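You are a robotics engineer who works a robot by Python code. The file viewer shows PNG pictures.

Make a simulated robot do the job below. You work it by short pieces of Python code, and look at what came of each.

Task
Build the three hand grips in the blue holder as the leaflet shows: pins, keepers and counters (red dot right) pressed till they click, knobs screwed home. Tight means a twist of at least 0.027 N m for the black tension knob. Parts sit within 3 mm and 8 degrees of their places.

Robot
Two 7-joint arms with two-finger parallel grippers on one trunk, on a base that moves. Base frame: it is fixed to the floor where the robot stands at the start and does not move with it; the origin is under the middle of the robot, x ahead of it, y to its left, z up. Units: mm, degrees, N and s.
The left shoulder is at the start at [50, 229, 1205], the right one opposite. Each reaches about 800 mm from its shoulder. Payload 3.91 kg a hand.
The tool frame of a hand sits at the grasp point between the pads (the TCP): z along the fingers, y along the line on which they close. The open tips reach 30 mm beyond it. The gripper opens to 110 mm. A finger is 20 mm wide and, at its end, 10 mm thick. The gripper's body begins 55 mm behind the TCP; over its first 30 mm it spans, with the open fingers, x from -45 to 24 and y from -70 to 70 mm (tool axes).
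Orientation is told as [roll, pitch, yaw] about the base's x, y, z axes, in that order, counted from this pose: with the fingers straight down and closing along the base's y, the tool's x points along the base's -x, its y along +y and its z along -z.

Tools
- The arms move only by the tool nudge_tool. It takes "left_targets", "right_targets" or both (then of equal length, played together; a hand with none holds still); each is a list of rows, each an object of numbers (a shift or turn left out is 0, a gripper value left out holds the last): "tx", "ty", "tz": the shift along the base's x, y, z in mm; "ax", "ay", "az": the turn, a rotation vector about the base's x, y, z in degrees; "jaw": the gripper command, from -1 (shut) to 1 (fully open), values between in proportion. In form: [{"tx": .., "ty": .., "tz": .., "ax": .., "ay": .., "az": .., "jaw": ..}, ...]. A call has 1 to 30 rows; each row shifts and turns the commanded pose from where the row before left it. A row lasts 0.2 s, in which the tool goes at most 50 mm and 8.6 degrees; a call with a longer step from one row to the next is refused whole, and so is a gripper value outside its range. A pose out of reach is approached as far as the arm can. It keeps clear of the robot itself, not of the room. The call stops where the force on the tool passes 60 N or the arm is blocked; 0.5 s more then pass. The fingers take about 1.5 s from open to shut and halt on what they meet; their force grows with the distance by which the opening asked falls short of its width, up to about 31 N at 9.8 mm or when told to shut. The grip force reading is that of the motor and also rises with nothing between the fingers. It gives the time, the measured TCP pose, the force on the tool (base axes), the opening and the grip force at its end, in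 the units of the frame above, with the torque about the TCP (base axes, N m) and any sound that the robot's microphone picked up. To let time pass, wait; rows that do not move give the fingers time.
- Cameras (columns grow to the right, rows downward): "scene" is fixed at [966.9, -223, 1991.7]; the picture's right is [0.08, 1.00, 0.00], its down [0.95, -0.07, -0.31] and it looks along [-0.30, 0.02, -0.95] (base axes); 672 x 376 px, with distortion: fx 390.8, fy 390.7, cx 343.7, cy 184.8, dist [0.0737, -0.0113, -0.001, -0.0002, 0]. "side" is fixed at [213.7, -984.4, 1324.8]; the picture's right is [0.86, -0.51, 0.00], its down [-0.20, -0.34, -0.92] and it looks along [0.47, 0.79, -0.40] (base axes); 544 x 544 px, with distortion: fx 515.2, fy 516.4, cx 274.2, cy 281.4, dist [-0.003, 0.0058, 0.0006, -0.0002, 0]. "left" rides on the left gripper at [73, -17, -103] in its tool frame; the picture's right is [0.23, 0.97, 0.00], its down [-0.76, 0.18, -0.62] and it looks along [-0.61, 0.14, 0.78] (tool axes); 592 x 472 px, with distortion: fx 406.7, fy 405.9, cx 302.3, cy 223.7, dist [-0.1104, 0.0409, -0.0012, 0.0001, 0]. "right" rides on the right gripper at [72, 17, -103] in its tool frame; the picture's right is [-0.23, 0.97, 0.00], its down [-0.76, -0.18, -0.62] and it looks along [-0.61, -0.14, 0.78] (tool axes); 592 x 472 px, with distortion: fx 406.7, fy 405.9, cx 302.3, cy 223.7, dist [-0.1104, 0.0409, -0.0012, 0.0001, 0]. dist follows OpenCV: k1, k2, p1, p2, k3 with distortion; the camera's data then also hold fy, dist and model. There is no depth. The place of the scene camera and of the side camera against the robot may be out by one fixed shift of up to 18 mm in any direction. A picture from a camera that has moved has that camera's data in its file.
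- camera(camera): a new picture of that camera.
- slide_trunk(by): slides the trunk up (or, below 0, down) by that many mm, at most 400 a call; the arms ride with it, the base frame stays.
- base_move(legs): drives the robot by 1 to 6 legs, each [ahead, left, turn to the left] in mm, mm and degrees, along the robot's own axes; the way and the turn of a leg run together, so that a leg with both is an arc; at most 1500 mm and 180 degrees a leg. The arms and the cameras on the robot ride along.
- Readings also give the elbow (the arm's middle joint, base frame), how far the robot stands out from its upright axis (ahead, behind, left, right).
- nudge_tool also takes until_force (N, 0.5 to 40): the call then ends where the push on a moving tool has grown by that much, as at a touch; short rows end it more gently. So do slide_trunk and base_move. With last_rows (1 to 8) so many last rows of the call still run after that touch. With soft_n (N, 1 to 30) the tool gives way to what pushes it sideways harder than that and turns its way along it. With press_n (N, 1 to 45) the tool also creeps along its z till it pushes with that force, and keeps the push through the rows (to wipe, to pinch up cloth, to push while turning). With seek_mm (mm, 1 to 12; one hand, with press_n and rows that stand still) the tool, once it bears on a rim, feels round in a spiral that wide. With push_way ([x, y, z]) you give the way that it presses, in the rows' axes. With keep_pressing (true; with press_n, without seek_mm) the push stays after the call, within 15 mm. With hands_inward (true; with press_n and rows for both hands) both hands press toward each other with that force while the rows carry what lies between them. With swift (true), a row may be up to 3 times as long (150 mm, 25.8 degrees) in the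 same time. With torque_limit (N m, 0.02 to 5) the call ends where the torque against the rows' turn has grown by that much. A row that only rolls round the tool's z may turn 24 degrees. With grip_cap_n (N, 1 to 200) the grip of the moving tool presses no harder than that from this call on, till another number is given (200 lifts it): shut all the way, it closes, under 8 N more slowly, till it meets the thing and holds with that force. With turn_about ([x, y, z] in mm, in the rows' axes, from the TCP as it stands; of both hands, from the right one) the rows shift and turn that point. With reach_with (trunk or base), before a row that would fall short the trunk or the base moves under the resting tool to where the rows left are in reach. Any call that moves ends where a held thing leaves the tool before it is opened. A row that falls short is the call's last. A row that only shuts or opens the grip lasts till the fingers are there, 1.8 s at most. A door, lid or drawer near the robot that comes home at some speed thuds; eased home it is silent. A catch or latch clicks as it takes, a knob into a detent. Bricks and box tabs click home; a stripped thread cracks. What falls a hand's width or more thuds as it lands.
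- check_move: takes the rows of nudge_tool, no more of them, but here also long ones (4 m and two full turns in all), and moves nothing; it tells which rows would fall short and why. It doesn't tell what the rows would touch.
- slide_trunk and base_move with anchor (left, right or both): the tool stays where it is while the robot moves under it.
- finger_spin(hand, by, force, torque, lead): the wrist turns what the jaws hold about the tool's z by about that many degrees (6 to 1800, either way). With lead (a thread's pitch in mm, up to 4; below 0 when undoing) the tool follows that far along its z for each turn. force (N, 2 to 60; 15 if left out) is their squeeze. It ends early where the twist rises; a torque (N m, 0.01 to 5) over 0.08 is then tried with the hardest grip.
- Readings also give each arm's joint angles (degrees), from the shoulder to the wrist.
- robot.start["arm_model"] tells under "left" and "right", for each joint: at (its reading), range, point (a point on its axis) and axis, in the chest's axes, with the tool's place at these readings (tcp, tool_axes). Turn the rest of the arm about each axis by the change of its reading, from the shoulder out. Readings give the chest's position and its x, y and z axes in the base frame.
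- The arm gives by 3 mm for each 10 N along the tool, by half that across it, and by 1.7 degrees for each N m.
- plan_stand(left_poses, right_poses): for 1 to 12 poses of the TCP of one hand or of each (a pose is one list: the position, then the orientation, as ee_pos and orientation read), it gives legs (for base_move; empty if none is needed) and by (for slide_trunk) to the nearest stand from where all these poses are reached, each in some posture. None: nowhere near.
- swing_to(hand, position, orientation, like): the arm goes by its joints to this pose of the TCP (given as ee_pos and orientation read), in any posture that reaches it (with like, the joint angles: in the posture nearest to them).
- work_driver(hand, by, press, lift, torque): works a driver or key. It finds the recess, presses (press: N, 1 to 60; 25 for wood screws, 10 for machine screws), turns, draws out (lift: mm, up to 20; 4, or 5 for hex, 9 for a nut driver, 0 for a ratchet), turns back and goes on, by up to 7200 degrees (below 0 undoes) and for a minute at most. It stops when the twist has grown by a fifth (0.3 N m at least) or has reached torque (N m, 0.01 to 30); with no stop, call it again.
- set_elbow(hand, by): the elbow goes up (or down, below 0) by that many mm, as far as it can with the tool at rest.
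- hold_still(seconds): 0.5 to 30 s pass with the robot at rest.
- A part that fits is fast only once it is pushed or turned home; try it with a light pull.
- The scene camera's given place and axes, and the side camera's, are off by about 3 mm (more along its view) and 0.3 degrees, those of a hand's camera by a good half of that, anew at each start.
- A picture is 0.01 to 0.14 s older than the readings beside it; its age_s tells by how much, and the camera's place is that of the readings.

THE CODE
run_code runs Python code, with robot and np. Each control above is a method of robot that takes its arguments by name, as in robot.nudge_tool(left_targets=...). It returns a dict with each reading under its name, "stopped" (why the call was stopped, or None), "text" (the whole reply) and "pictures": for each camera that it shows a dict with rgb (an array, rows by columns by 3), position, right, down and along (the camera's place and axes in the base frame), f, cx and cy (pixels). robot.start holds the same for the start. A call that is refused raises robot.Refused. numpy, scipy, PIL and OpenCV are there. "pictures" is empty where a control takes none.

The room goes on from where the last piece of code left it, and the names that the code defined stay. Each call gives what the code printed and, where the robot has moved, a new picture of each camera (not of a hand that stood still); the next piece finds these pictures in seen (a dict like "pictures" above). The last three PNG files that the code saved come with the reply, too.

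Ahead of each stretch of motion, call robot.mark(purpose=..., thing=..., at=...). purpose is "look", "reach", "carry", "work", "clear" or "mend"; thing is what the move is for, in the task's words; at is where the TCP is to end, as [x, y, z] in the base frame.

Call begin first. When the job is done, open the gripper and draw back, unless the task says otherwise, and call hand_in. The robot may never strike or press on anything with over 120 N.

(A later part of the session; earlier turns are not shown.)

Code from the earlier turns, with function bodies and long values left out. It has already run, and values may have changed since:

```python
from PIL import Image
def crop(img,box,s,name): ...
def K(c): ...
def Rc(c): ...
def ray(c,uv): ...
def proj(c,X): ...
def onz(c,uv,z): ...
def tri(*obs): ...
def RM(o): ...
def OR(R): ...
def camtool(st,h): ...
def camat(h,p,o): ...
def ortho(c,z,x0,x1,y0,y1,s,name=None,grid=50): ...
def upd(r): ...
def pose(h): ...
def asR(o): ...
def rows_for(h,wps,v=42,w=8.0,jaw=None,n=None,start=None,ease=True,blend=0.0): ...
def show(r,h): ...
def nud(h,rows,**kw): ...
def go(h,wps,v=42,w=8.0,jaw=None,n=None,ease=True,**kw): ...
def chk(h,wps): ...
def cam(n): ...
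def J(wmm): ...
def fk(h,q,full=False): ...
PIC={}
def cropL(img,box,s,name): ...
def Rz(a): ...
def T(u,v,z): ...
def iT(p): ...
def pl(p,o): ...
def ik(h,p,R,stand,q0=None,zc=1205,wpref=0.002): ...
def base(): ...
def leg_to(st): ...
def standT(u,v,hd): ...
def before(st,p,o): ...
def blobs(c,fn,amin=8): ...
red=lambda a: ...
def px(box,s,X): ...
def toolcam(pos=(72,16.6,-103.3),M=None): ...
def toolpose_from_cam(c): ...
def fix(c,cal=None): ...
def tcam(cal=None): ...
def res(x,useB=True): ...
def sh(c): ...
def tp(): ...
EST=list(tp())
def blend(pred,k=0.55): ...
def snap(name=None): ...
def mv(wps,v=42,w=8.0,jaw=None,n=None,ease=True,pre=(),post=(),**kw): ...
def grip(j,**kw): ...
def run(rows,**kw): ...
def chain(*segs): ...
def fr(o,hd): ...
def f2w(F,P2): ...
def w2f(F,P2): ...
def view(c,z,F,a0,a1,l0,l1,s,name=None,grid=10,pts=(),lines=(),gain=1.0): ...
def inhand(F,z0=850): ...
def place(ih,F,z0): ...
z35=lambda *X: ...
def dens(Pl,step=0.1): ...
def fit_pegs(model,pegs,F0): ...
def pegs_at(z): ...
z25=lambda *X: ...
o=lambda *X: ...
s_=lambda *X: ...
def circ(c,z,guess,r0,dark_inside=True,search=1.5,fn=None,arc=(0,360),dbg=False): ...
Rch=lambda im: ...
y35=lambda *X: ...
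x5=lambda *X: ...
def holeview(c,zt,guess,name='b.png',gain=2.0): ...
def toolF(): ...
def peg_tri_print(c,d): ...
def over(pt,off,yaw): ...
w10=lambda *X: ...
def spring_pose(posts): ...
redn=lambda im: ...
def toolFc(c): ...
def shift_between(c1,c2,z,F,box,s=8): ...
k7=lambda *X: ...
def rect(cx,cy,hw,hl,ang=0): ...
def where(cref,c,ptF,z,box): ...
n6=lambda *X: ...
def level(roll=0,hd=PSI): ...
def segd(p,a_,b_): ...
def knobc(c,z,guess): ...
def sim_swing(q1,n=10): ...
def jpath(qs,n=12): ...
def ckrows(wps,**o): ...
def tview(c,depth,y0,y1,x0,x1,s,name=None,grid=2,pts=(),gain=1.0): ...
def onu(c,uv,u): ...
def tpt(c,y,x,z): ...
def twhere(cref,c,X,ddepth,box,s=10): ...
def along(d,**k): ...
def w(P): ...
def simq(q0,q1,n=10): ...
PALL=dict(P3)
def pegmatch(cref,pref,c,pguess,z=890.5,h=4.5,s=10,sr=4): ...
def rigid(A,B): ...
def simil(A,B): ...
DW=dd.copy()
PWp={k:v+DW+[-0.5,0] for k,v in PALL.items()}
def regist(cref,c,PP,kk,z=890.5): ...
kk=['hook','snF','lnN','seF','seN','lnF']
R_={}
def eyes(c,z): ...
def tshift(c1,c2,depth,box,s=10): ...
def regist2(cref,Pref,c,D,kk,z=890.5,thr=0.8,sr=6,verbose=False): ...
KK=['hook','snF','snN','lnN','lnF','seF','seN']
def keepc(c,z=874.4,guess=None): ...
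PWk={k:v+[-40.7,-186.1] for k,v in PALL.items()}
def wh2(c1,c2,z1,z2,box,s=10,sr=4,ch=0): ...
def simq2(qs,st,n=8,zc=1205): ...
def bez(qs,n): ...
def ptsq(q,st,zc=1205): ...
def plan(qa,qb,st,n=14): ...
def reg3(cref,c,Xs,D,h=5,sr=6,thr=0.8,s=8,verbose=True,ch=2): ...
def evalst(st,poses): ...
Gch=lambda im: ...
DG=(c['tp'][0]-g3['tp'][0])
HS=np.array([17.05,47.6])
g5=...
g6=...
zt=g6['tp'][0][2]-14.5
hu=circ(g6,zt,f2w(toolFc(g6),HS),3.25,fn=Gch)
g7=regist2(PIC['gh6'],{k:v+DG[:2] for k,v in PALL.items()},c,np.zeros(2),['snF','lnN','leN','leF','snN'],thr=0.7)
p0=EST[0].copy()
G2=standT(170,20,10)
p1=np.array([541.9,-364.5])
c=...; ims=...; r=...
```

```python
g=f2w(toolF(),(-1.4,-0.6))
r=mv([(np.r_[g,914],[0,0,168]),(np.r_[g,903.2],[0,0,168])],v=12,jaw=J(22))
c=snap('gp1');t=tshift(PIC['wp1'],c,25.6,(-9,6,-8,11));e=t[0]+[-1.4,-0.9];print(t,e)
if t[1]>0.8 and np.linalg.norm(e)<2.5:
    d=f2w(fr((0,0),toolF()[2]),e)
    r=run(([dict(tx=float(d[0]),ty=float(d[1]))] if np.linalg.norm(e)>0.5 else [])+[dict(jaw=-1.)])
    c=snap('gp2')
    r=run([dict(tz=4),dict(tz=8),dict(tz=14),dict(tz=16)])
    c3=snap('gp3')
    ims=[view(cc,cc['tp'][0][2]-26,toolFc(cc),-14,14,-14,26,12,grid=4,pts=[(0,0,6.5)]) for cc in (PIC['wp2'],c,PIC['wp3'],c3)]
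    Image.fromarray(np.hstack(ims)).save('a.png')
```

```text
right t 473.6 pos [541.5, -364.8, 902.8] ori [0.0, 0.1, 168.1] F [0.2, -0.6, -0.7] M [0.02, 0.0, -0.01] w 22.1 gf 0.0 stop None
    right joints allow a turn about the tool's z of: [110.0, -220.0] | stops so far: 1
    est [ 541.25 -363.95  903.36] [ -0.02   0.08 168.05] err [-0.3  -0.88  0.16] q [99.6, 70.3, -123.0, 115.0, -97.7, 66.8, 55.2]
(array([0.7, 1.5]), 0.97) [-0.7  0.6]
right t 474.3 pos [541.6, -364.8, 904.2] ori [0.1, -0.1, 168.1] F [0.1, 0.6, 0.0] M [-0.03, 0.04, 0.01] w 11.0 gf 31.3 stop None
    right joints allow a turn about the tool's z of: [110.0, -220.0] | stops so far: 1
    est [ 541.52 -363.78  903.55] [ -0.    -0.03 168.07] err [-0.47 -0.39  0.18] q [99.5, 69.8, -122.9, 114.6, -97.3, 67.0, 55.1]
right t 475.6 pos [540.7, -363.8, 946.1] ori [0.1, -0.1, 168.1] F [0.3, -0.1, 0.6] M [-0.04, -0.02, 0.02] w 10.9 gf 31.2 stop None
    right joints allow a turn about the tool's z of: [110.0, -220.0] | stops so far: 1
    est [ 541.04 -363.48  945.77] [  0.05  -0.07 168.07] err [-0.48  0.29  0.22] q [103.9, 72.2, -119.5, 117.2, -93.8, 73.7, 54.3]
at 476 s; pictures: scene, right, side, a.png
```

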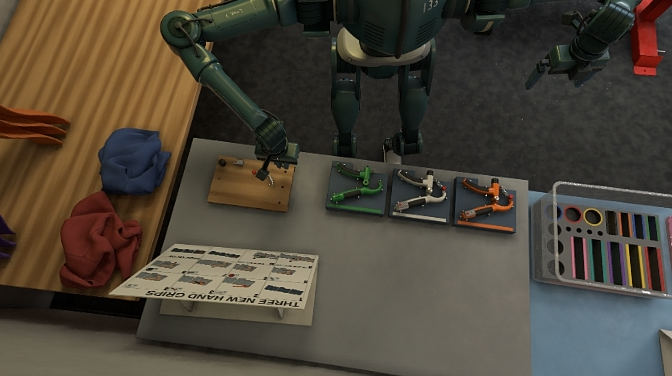

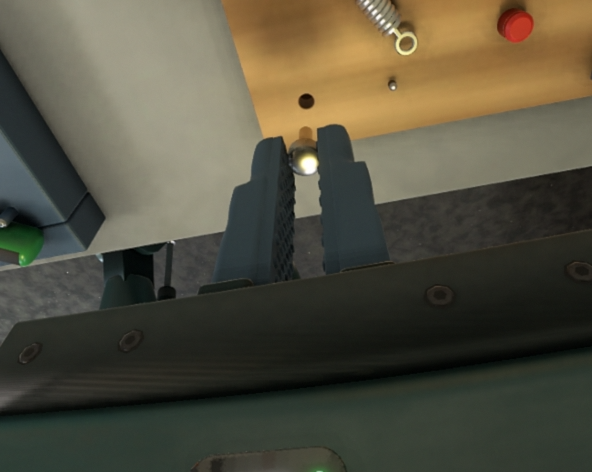

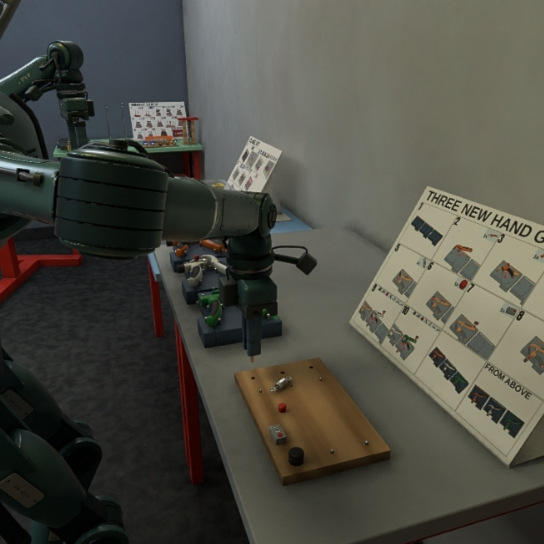

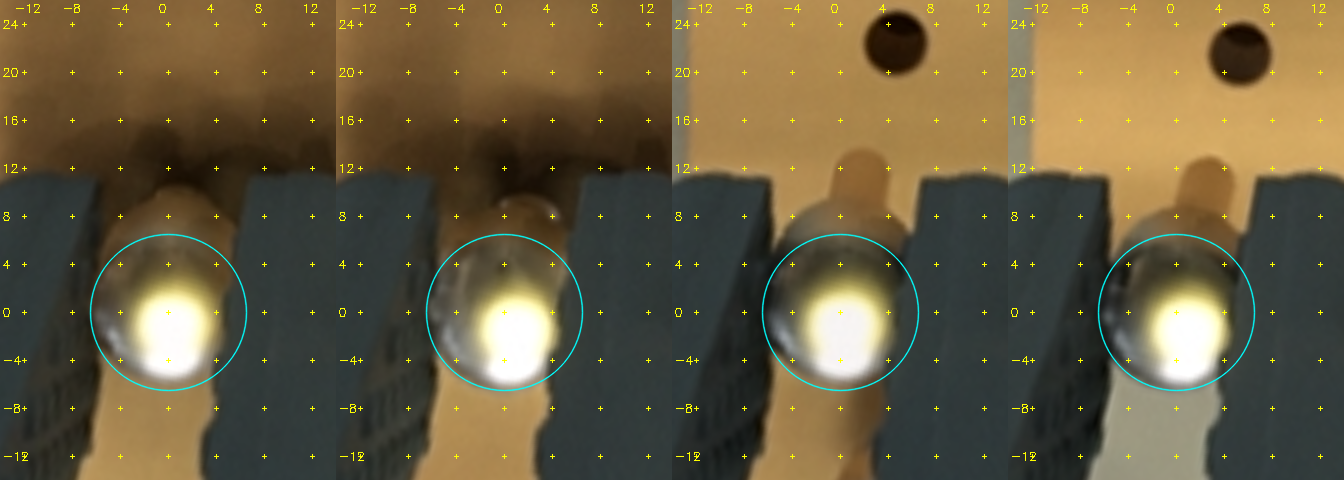

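```python
PO=np.array([-0.1,-0.7])
g=over([606.3,-121.8],PO,168)
robot.mark(purpose='carry', thing='pin for the green grip', at=[float(g[0]),float(g[1]),931.5])
p0=EST[0].copy()
r=mv([(p0+[8,35,25],[0,0,168]),(np.r_[g+[-5,-25],972],[0,0,168]),(np.r_[g,958],[0,0,168])],post=[{}])
c=snap('gp4')
g4=regist2(PIC['wp5'],PWp,c,np.array([-41.,-185]),kk,thr=0.75,verbose=True);print(g4['tp'][0])
h=circ(g4,900,f2w(toolFc(g4),PO),8.3,dark_inside=False,fn=Gch,arc=(toolF()[2]+20,toolF()[2]+200),search=2.5);print(h,w2f(toolFc(g4),h[0]))
view(g4,900,toolFc(g4),-14,14,-14,14,20,'a.png',grid=4,pts=[(*PO,3.25)],gain=1.5)
```

```text
right t 477.7 pos [607.8, -120.9, 958.0] ori [0.0, -0.1, 168.1] F [0.8, -0.1, -0.7] M [0.0, 0.03, -0.01] w 10.9 gf 31.1 stop None
    right joints allow a turn about the tool's z of: [90.0, -250.0] | stops so far: 1
    est [ 607.94 -121.43  958.2 ] [ -0.    -0.08 168.04] err [0.98 0.61 0.2 ] q [98.6, 27.0, -111.2, 101.4, -85.5, 71.7, 82.0]
[('hook', array([ -41.9, -185. ]), 0.9), ('snF', array([ -41.9, -185.2]), 0.99), ('lnN', array([ -42., -179.]), 0.74), ('seF', array([ -41.9, -185.4]), 0.98), ('seN', array([ -41.9, -185.3]), 1.0), ('lnF', array([ -37.3, -179.6]), 0.85)]
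  reg [ 41.71 185.23  -0.36] ['hook', 'snF', 'seF', 'seN'] rot 0.08 res 0.06
[649.65  63.8  957.85]
(array([647.53,  63.25]), np.float64(8.088452321880768), 0.11439050571901577) [ 0.98 -1.95]
at 478 s; pictures: scene, right, side, a.png
```

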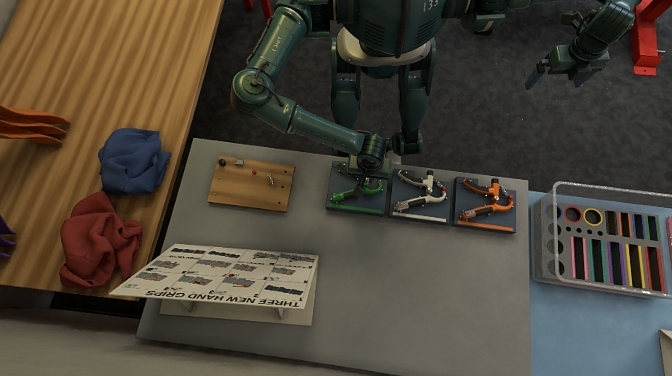

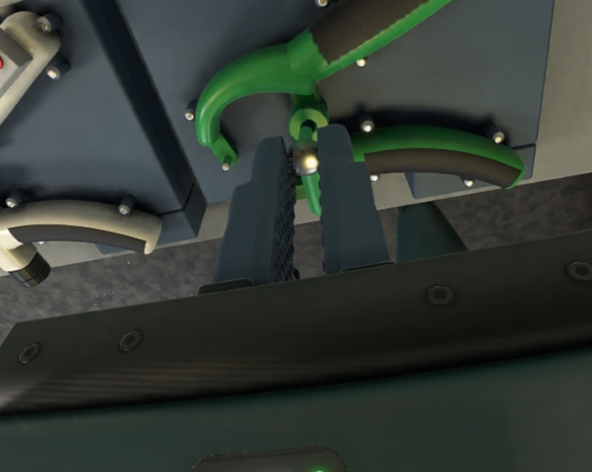

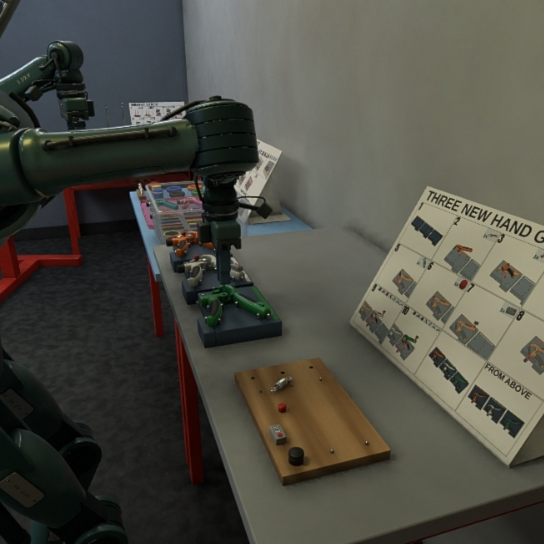

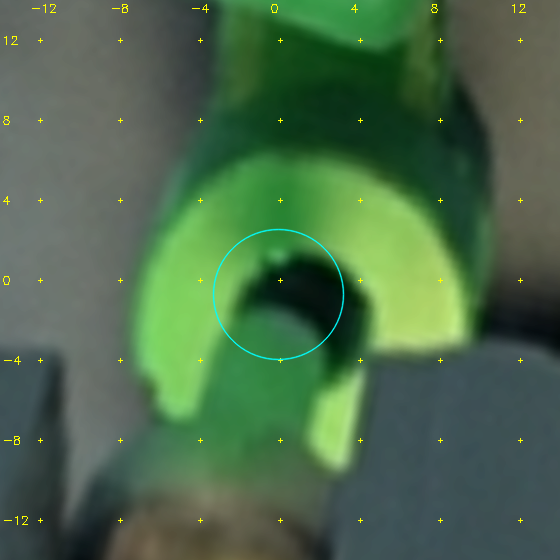

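```python
d=f2w(fr((0,0),toolF()[2]),(1.0,-1.5))
r=run([dict(tx=float(d[0]),ty=float(d[1]),tz=-4),dict(tz=-2.6)])
c=snap('gp5');PGp={k:v+[-41.7,-185.2] for k,v in PWp.items()}
g5=regist2(PIC['wp5'],PWp,c,np.array([-41.7,-185.2]),kk,thr=0.85);print(g5['tp'][0],'hole in tool',w2f(toolFc(g5),h[0]))
ims=[view(cc,900,toolFc(cc),-10,10,-8,12,30,grid=2,gain=g_) for cc,g_ in ((R_['wp8'],1.2),(g5,2.0))]
Image.fromarray(np.hstack(ims)).save('a.png')
```

```text
right t 478.5 pos [606.9, -121.8, 950.7] ori [0.1, -0.1, 168.1] F [0.0, 0.2, -0.1] M [-0.01, 0.0, 0.02] w 10.9 gf 30.5 stop None
    right joints allow a turn about the tool's z of: [90.0, -250.0] | stops so far: 1
    est [ 606.31 -122.11  950.92] [  0.03  -0.14 168.07] err [ 0.04 -0.01 -0.68] q [98.0, 27.1, -111.7, 101.6, -86.4, 71.1, 82.4]
  reg [ 41.53 185.42   0.05] ['hook', 'snF', 'seF', 'seN'] rot 0.07 res 0.06
[647.83  63.31 950.97] hole in tool [ 0.13 -0.28]
at 479 s; pictures: scene, right, side, a.png
```

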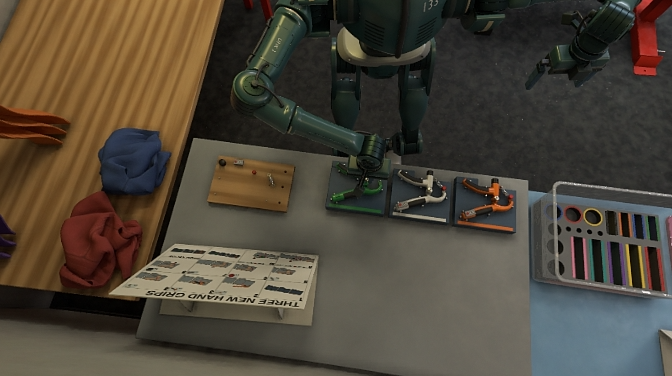

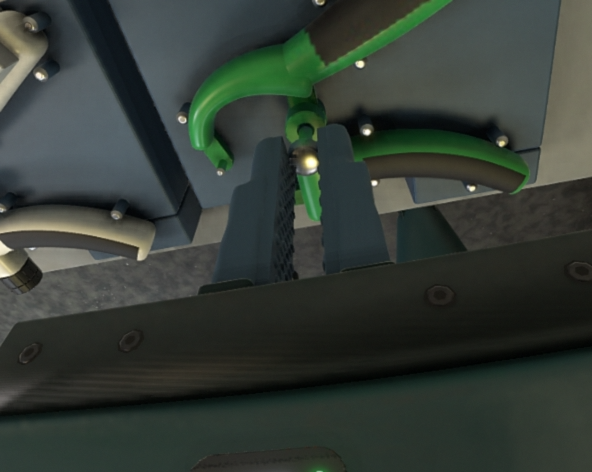

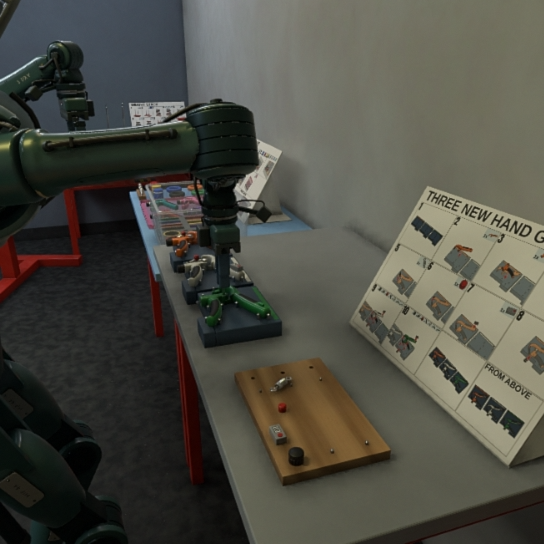

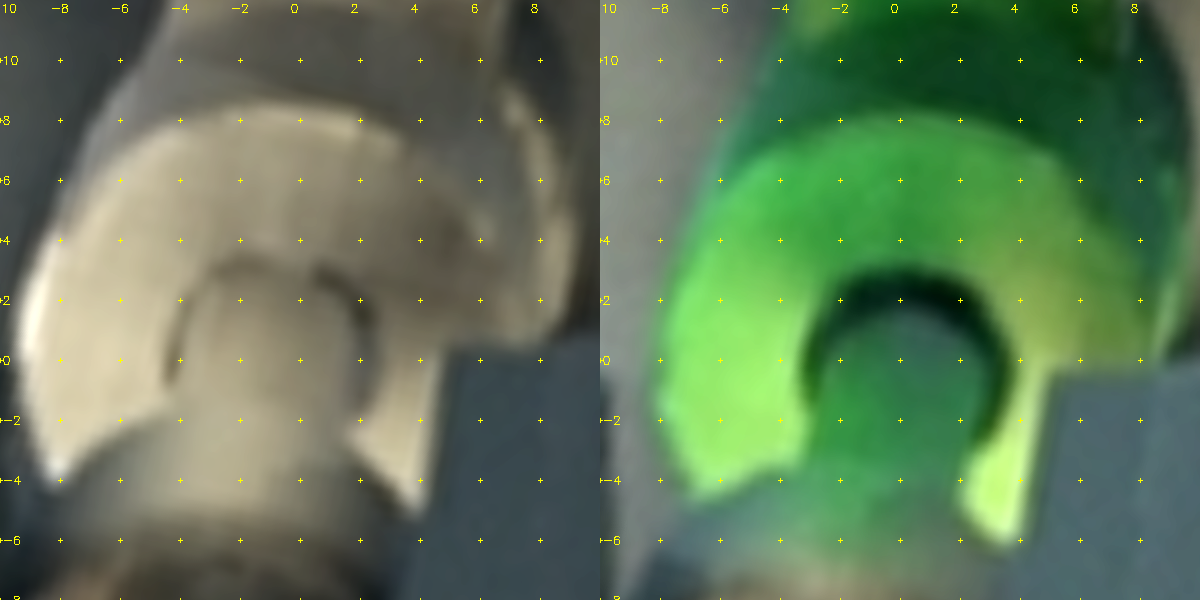

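```python
robot.mark(purpose='work', thing='pin for the green grip', at=[float(EST[0][0]),float(EST[0][1]),931.5])
d=f2w(fr((0,0),toolF()[2]),(0.1,0.25))
r=run([dict(tx=float(d[0]),ty=float(d[1]),tz=-1.0)]+[dict(tz=-1.5)]*2+[dict(tz=-2)]*8,until_force=6)
c=snap('gp6');g6=regist2(PIC['wp5'],PWp,c,np.array([-41.7,-185.2]),kk,thr=0.85);print(g6['tp'][0],'hole in tool',w2f(toolFc(g6),h[0]))
```

```text
right t 481.0 pos [606.1, -122.0, 937.0] ori [0.1, -0.1, 168.1] F [-0.4, 0.1, -0.1] M [0.01, 0.0, 0.01] w 10.9 gf 31.1 stop stopped in row 10 (right hand): the force on the tool changed by as much as was asked; the commanded pose now lies on the row's line, as far along as the tool got
    right joints allow a turn about the tool's z of: [90.0, -250.0] | stops so far: 1 | stopped in row 10 (right hand): the force on the tool changed by as much as was asked; the commanded pose now lies on the row's line, as far along as the tool got
    est [ 606.17 -122.18  937.75] [  0.04  -0.17 168.13] err [-0.36  0.08  6.83] q [96.6, 26.8, -112.3, 101.2, -87.7, 70.0, 82.6]
  reg [ 41.03 185.27   0.39] ['hook', 'snF', 'seF', 'seN'] rot 0.08 res 0.08
[647.2   63.09 938.14] hole in tool [-0.22  0.29]
at 481 s; pictures: scene, right, side
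```

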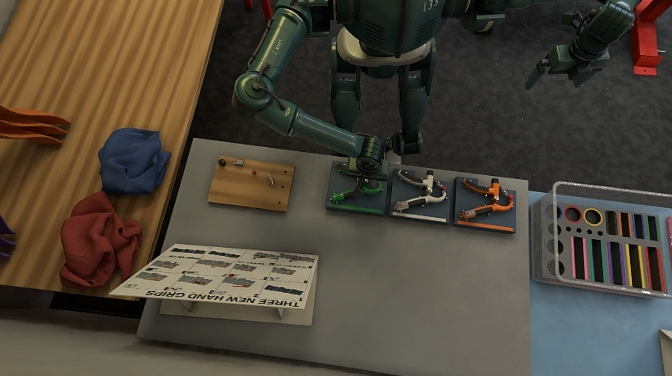

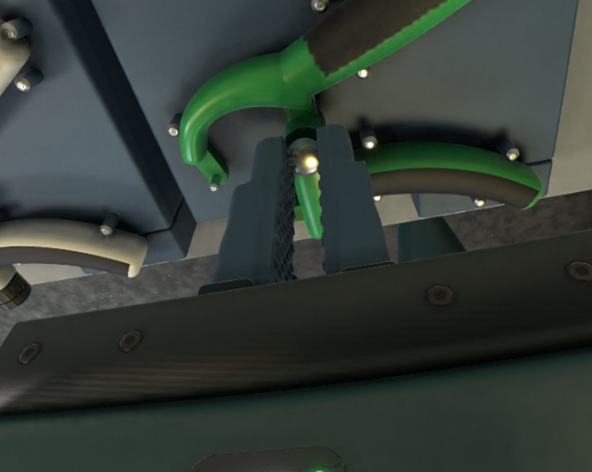

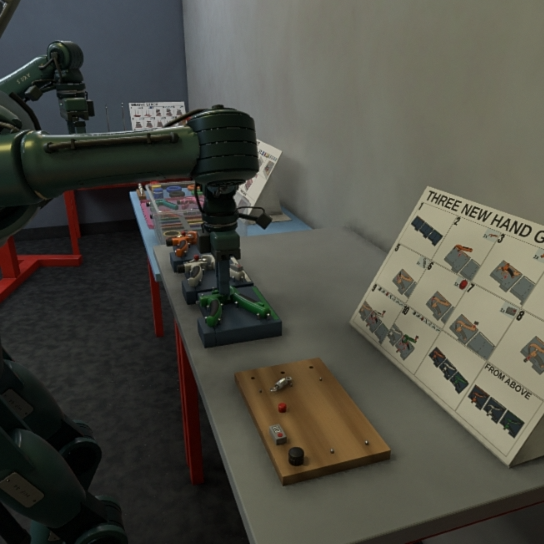

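```python
r=run([dict(tz=-1.5)]*9,until_force=22)
c=snap('gp7');g7=regist2(PIC['wp5'],PWp,c,np.array([-41.7,-185.2]),kk,thr=0.85);print(g7['tp'][0])
ims=[np.array(cropL(np.clip(PIC[k]['rgb']*g_,0,255).astype(np.uint8),(270,90,340,185),6,'a.png')) for k,g_ in (('gp7',2.2),('wp11',1.5))]
Image.fromarray(np.hstack(ims)).save('a.png')
```

```text
right t 483.1 pos [606.3, -121.6, 934.0] ori [0.1, 0.1, 168.1] F [-2.0, -2.6, 16.2] M [-0.06, 0.06, -0.01] w 10.9 gf 31.4 stop None
    right joints allow a turn about the tool's z of: [90.0, -250.0] | heard: snap | stops so far: 1
    est [ 606.13 -121.22  933.8 ] [  0.05   0.05 168.11] err [-0.04  0.96  9.55] q [95.8, 26.6, -112.6, 100.8, -88.5, 69.5, 82.7]
  reg [ 41.04 184.28  -1.5 ] ['hook', 'snF', 'seF', 'seN'] rot 0.1 res 0.1
[647.17  63.06 932.3 ]
at 483 s; pictures: scene, right, side, a.png
```

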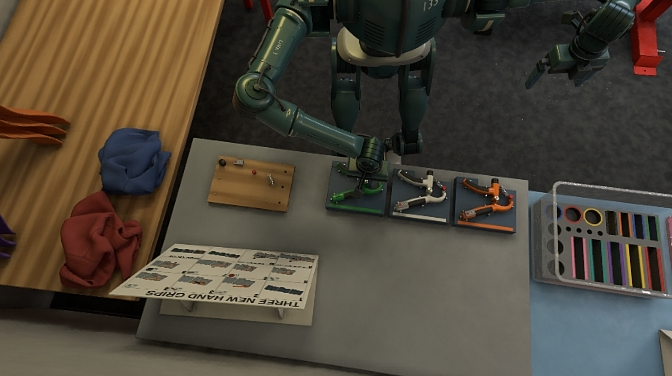

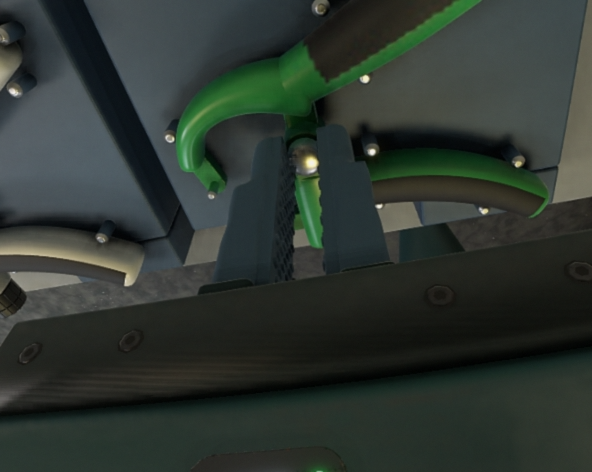

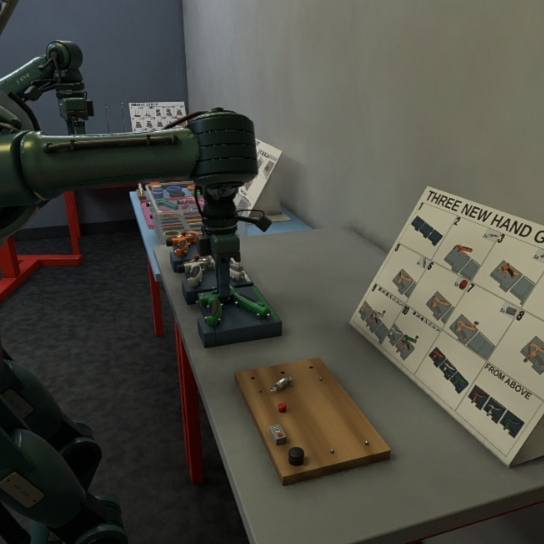

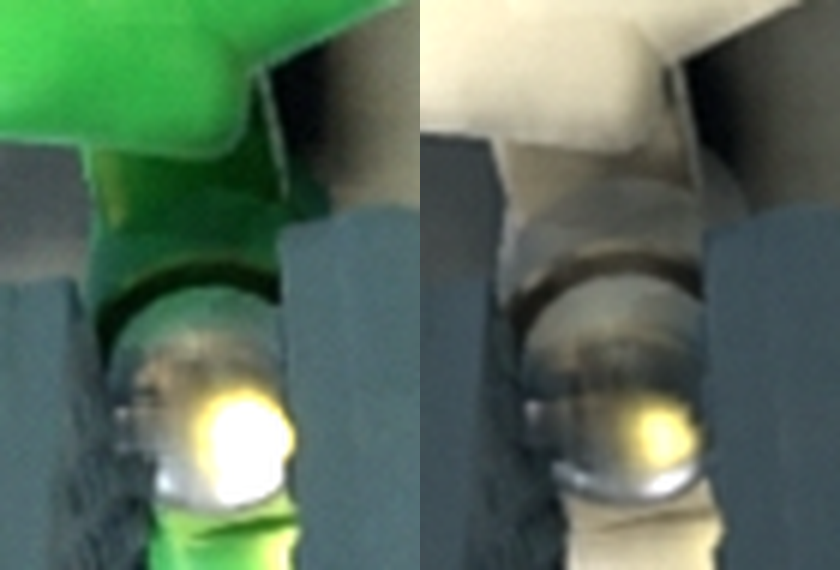

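```python
robot.mark(purpose='clear', thing='pin for the green grip', at=[606,-122,965])
r=run([dict(tz=5.3),dict(jaw=J(24))]);EST[:]=list(tp())
ea=np.array([584.1,-402.3])+[-0.5,1.0];eb=np.array([548.9,-414.8])+[-0.5,1.0];yw=-160.4
g=(ea+eb)/2
robot.mark(purpose='reach', thing='spring for the green grip', at=[float(g[0]),float(g[1]),898.3])
p0=EST[0].copy()
r=mv([(p0+[0,0,22],None),(p0+[-5,-40,36],[0,0,173]),(np.r_[g+[5,40],955],[0,0,yw-4]),(np.r_[g,922],[0,0,yw])],jaw=J(22),post=[{}])
c=snap('gsp0')
ims=[view(c,z,toolFc(c),-22,22,-30,30,13,grid=5) for z in (871.3,868.6)]
Image.fromarray(np.hstack(ims)).save('a.png')
```

```text
right t 483.8 pos [606.6, -121.8, 930.3] ori [0.2, 0.1, 168.1] F [0.1, -0.5, -0.4] M [0.01, 0.02, -0.02] w 23.9 gf 0.1 stop None
    right joints allow a turn about the tool's z of: [90.0, -250.0] | stops so far: 1
    est [ 606.74 -122.06  930.33] [  0.19   0.01 168.06] err [ 0.61 -0.85 -8.77] q [95.6, 26.6, -112.8, 100.9, -88.8, 69.3, 82.9]
right t 485.9 pos [566.1, -407.7, 919.6] ori [-0.2, -0.1, -160.6] F [-0.5, 0.4, 1.0] M [0.0, 0.0, 0.02] w 22.1 gf 0.1 stop None
    right joints allow a turn about the tool's z of: [160.0, -180.0] | stops so far: 1
    est [ 566.18 -407.76  920.79] [  -0.12   -0.04 -160.51] err [ 0.18 -0.21 -1.21] q [97.8, 72.1, -117.7, 106.4, -93.3, 69.8, 12.8]
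at 486 s; pictures: scene, right, side, a.png
```

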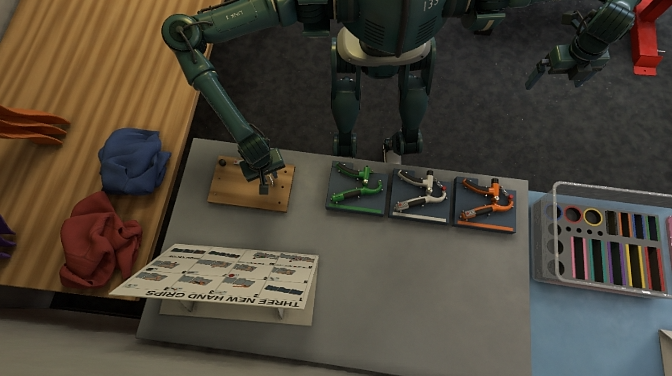

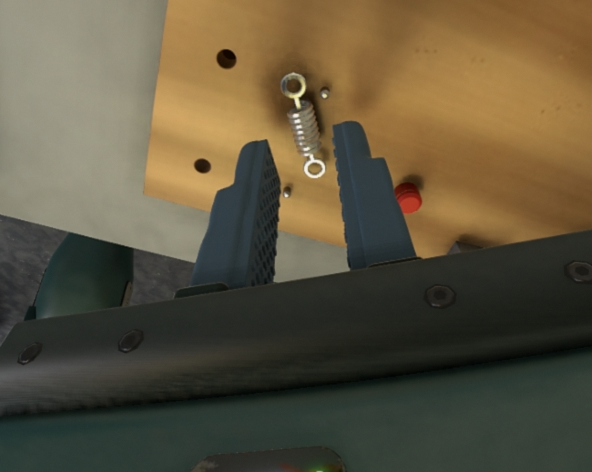

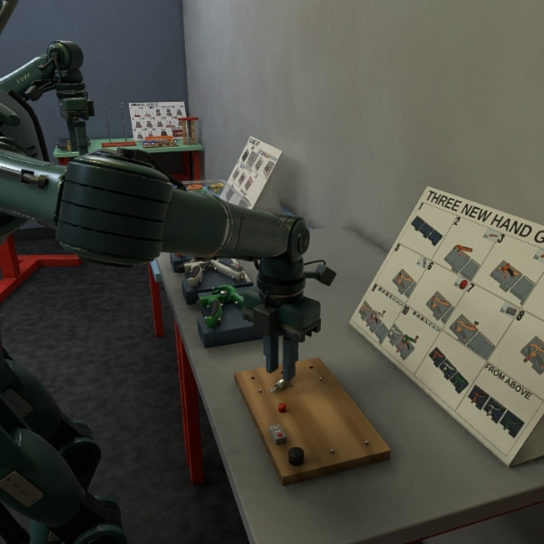

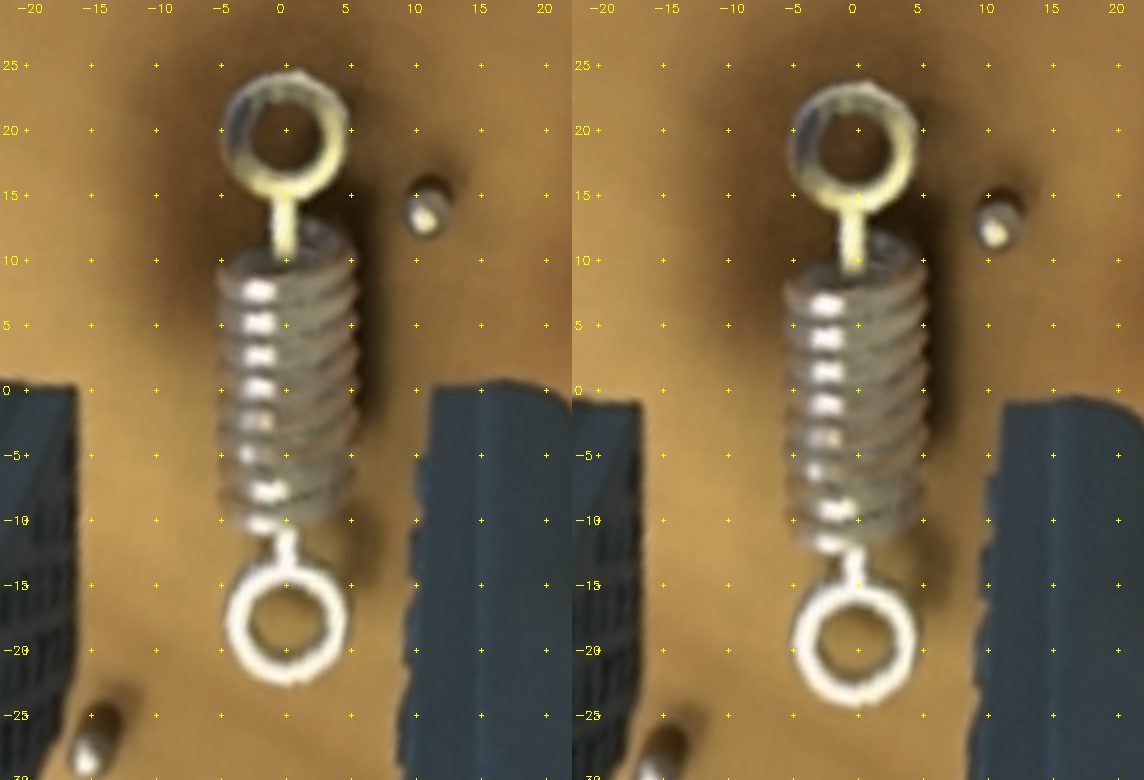

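```python
g=f2w(toolF(),(0.0,0.4));yw=OR(EST[1])[2]
r=mv([(np.r_[g,906],[0,0,yw]),(np.r_[g,898.6],[0,0,yw])],v=8,jaw=J(19),until_force=3)
c=snap('gsp1')
ims=[view(cc,871.3,toolFc(cc),-25,25,-30,30,12,grid=5) for cc in (PIC['wsp1'],c)]
Image.fromarray(np.hstack(ims)).save('a.png')
```

```text
right t 487.4 pos [566.2, -407.7, 898.7] ori [-0.1, 0.0, -160.3] F [-0.2, 0.2, -0.3] M [0.01, -0.02, -0.01] w 19.1 gf 0.1 stop None
    right joints allow a turn about the tool's z of: [160.0, -180.0] | stops so far: 1
    est [ 566.6  -407.58  898.7 ] [  -0.08   -0.02 -160.4 ] err [0.04 0.05 0.1 ] q [94.9, 70.7, -118.4, 104.9, -94.6, 66.6, 12.8]
at 487 s; pictures: scene, right, side, a.png
```

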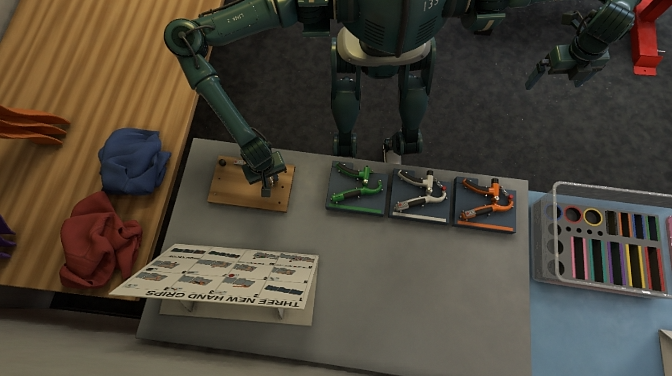

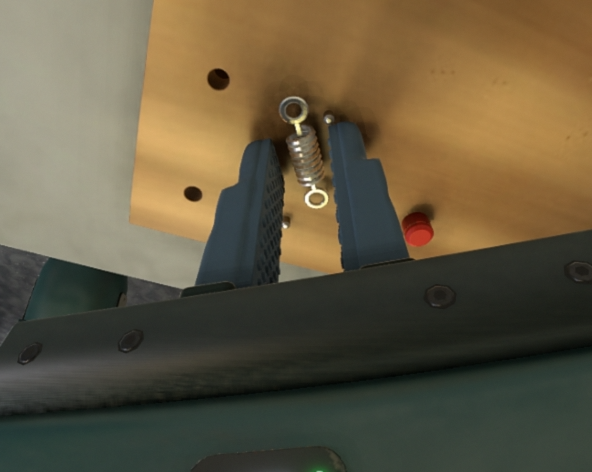

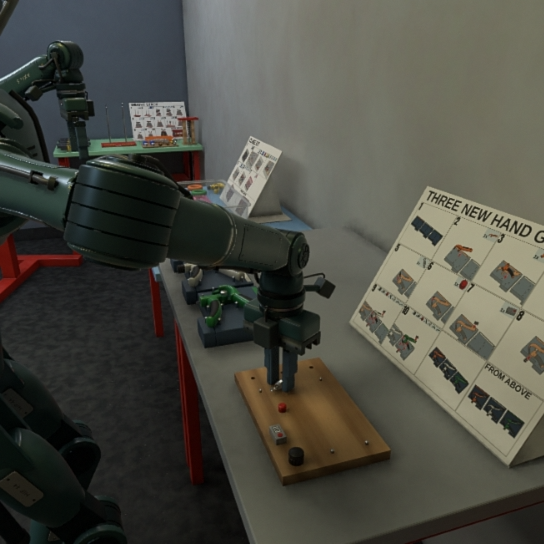

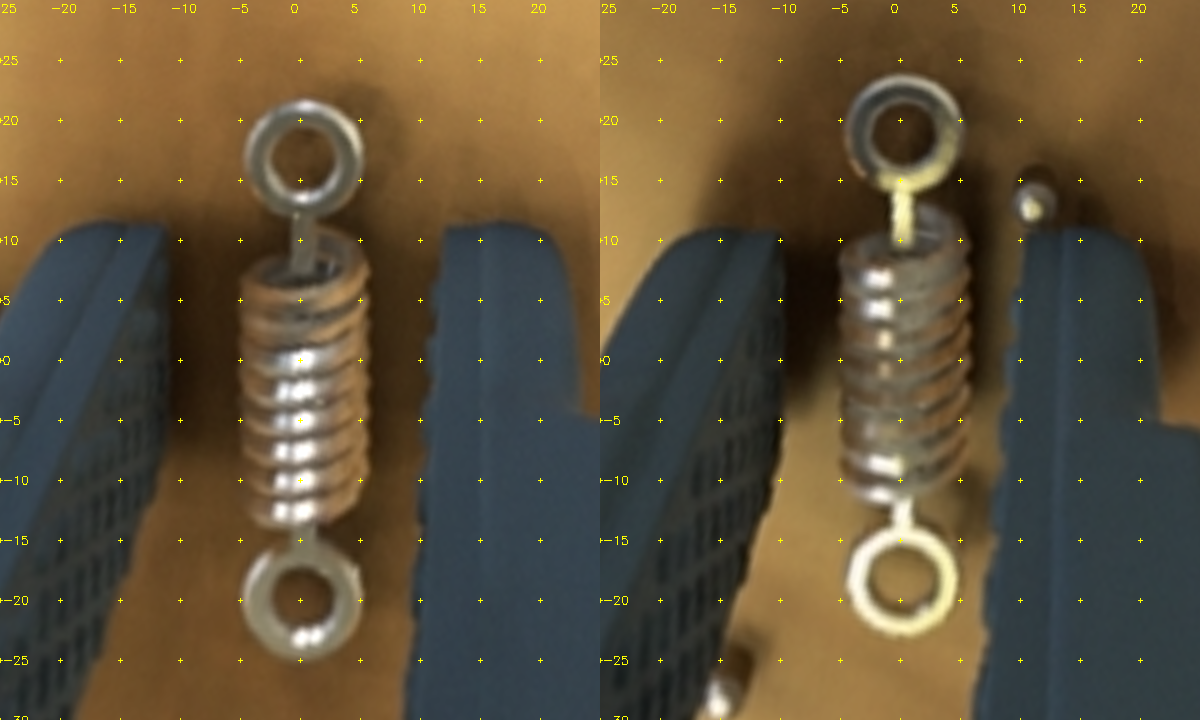

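```python
r=grip(-1);c=snap('gsp2')
print(tshift(PIC['gsp1'],c,26.2,(-6,6,13,25)),tshift(PIC['gsp1'],c,26.2,(-5,2,-24,-13)))
F3=toolFc(PIC['spr3']);DGs=np.array([-82.2,-370.8])
g=f2w(F3,(-0.65,-3.8))+DGs
robot.mark(purpose='carry', thing='spring for the green grip', at=[float(g[0]),float(g[1]),918])
p0=EST[0].copy()
r=mv([(p0+[0,0,25],None),(p0+[3,40,58],[0,0,-159]),(np.r_[g+[-2,-30],958],[0,0,-150]),(np.r_[g,937],[0,0,-148.9])],post=[{}])
c=snap('gsp3');g3=regist2(PIC['wsp3'],PWk,c,DGs-[-40.7,-186.1],KK,thr=0.75,verbose=True)
Fw=fr(F3[:2]+[-40.74,-186.13],F3[2]);print(w2f(Fw,g3['tp'][0]),g3['tp'][0][2])
ims=[view(cc,898.3,Fw,-20,60,-50,45,7,grid=5,gain=g_) for cc,g_ in ((PIC['wsp3'],1.1),(g3,1.6))]
Image.fromarray(np.hstack(ims)).save('a.png')
ims=[view(cc,cc['tp'][0][2]-26.2,toolFc(cc),-12,12,-28,28,12,grid=4,gain=1.3) for cc in (PIC['gsp2'],c)]
Image.fromarray(np.hstack(ims)).save('b.png')
```

```text
right t 488.0 pos [566.0, -407.7, 899.0] ori [-0.1, 0.0, -160.3] F [0.2, -0.8, -0.3] M [-0.01, -0.03, -0.01] w 10.0 gf 31.0 stop None
    right joints allow a turn about the tool's z of: [160.0, -180.0] | stops so far: 1
(array([-0.3,  0.5]), 0.63) (array([-0.4,  0.5]), 0.84)
right t 490.4 pos [584.4, -88.9, 938.2] ori [0.2, 0.2, -149.0] F [0.1, 0.1, -0.8] M [-0.01, 0.0, -0.01] w 9.9 gf 30.9 stop None
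    right joints allow a turn about the tool's z of: [120.0, -210.0] | stops so far: 1
    est [584.49 -88.83 937.46] [   0.09    0.09 -148.94] err [-0.04  0.09  0.46] q [95.6, 22.7, -111.0, 103.7, -89.7, 70.5, 47.0]
[('hook', array([ -40.1, -185.6]), 0.84), ('snF', array([ -40. , -185.4]), 0.97), ('snN', array([ -36.6, -181.4]), 0.64), ('lnN', array([ -40.5, -178.7]), 0.72), ('lnF', array([ -40. , -185.4]), 0.99), ('seF', array([ -39.8, -185.4]), 0.95), ('seN', array([ -39.9, -186.3]), 0.71)]
  reg [ 40.06 185.61   0.31] ['hook', 'snF', 'lnF', 'seF'] rot 0.06 res 0.08
[-2.27 -4.49] 937.7681233935801
at 490 s; pictures: scene, right, side, a.png, b.png
```

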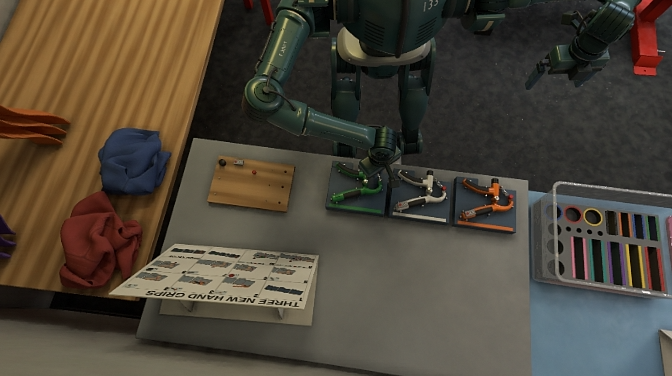

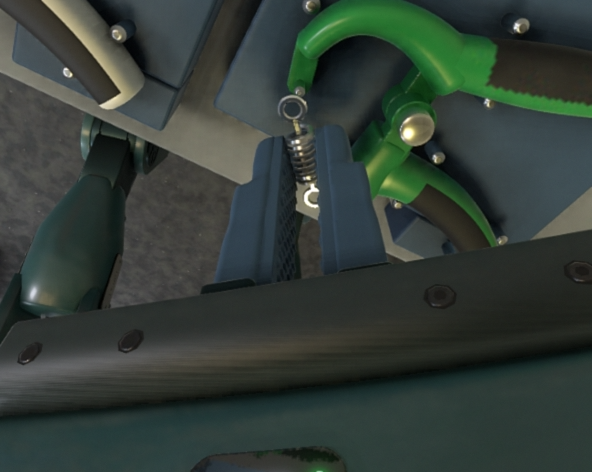

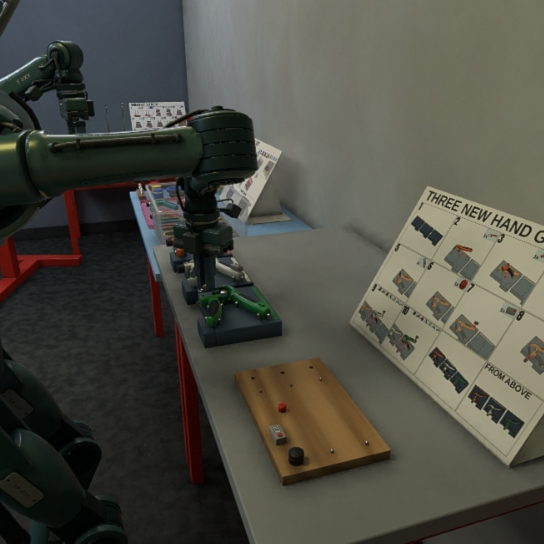

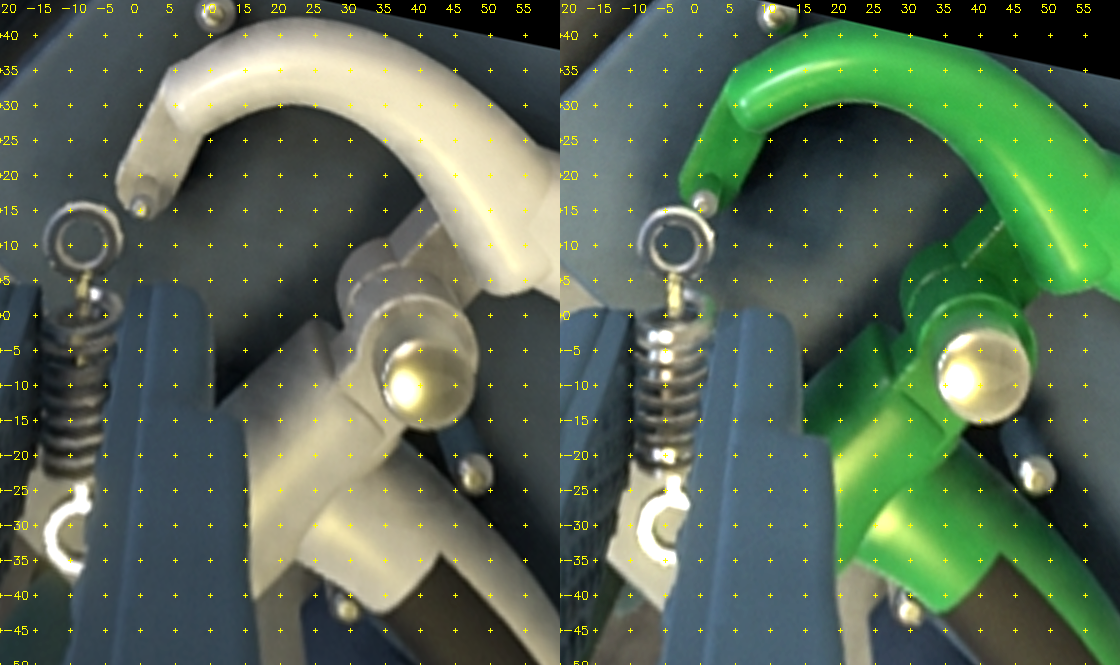

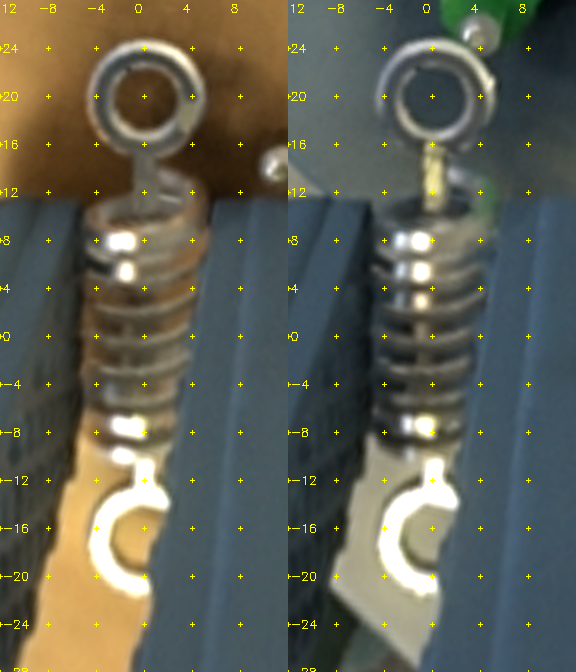

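```python
TG=np.array([0.05,-3.5])
d=f2w(fr((0,0),Fw[2]),TG-w2f(Fw,g3['tp'][0]))
r=run([dict(tx=float(d[0]),ty=float(d[1]),tz=-5),dict(tz=-4.5)])
c=snap('gsp4');g4=regist2(PIC['wsp3'],PWk,c,np.array([-40.1,-185.5]),KK,thr=0.75);e=TG-w2f(Fw,g4['tp'][0]);print(e,g4['tp'][0][2])
ims=[view(g4,z,toolFc(g4),-15,15,-30,30,14,grid=5,pts=[(0.25,19.9,1.5),(0.0,-17.0,1.5)],gain=1.5) for z in (898.3,g4['tp'][0][2]-26.2)]
Image.fromarray(np.hstack(ims)).save('b.png')
```

```text
right t 491.1 pos [586.5, -91.5, 929.6] ori [0.1, 0.3, -148.9] F [-0.5, 0.1, -1.0] M [0.02, 0.01, -0.02] w 9.9 gf 30.7 stop None
    right joints allow a turn about the tool's z of: [120.0, -210.0] | stops so far: 1
    est [586.37 -90.62 928.37] [   0.06    0.17 -148.95] err [-0.17 -0.32  0.41] q [94.6, 22.8, -111.6, 103.1, -90.6, 69.7, 46.5]
  reg [ 39.78 185.29   0.05] ['hook', 'snF', 'lnF'] rot -0.03 res 0.07
[-0.31  0.73] 928.4188266636907
at 491 s; pictures: scene, right, side, b.png
```

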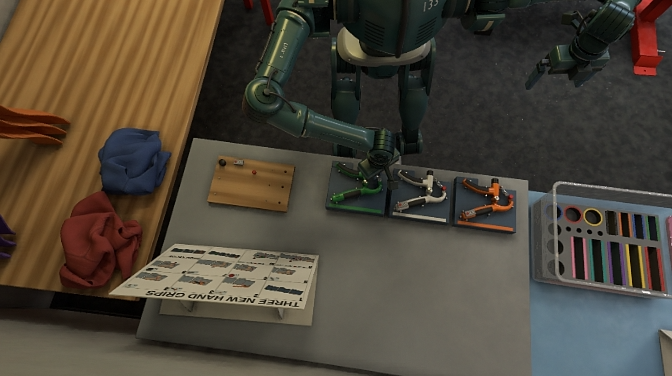

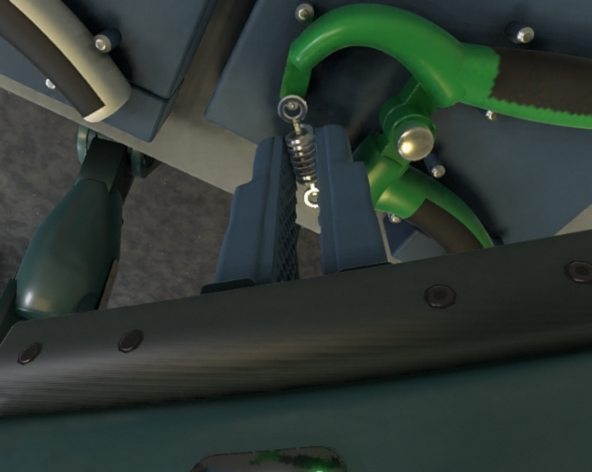

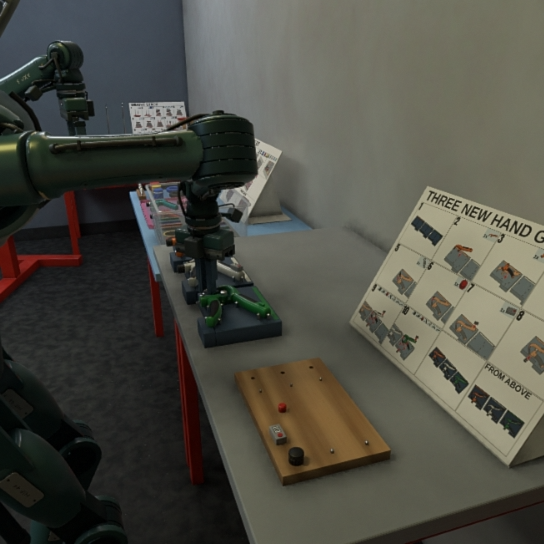

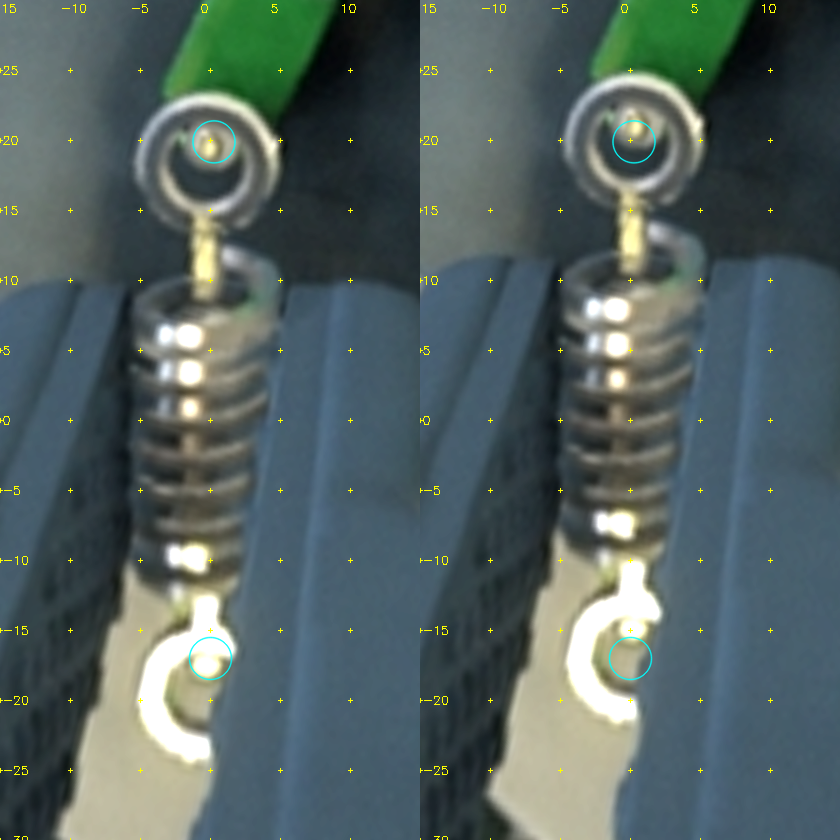

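```python
d=f2w(fr((0,0),Fw[2]),(-0.2,0.3))
r=run([dict(tx=float(d[0]),ty=float(d[1]),tz=-1.5)]+[dict(tz=-1.5)]*9,until_force=3)
c=snap('gsp5');g5=regist2(PIC['wsp3'],PWk,c,np.array([-40.1,-185.5]),KK,thr=0.75);print(w2f(Fw,g5['tp'][0]),g5['tp'][0][2])
ims=[view(cc,cc['tp'][0][2]-26.3,toolFc(cc),-15,30,-30,30,12,grid=5,gain=1.4) for cc in (PIC['wsp6'],c)]
Image.fromarray(np.hstack(ims)).save('b.png')
```

```text
right t 493.3 pos [586.5, -90.4, 919.4] ori [0.2, 0.3, -148.9] F [0.2, 0.7, 1.3] M [0.01, -0.01, 0.02] w 9.9 gf 31.2 stop stopped in row 8 (right hand): the force on the tool changed by as much as was asked; the commanded pose now lies on the row's line, as far along as the tool got
    right joints allow a turn about the tool's z of: [120.0, -210.0] | stops so far: 1 | stopped in row 8 (right hand): the force on the tool changed by as much as was asked; the commanded pose now lies on the row's line, as far along as the tool got
    est [586.54 -89.58 919.51] [   0.16    0.25 -148.91] err [0.01 0.72 6.14] q [93.5, 22.2, -112.0, 102.2, -91.5, 69.0, 46.6]
  reg [ 40.64 185.3   -0.39] ['hook', 'snF', 'lnF'] rot 0.03 res 0.06
[-0.  -2.8] 919.1171383505981
at 493 s; pictures: scene, right, side, b.png
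```

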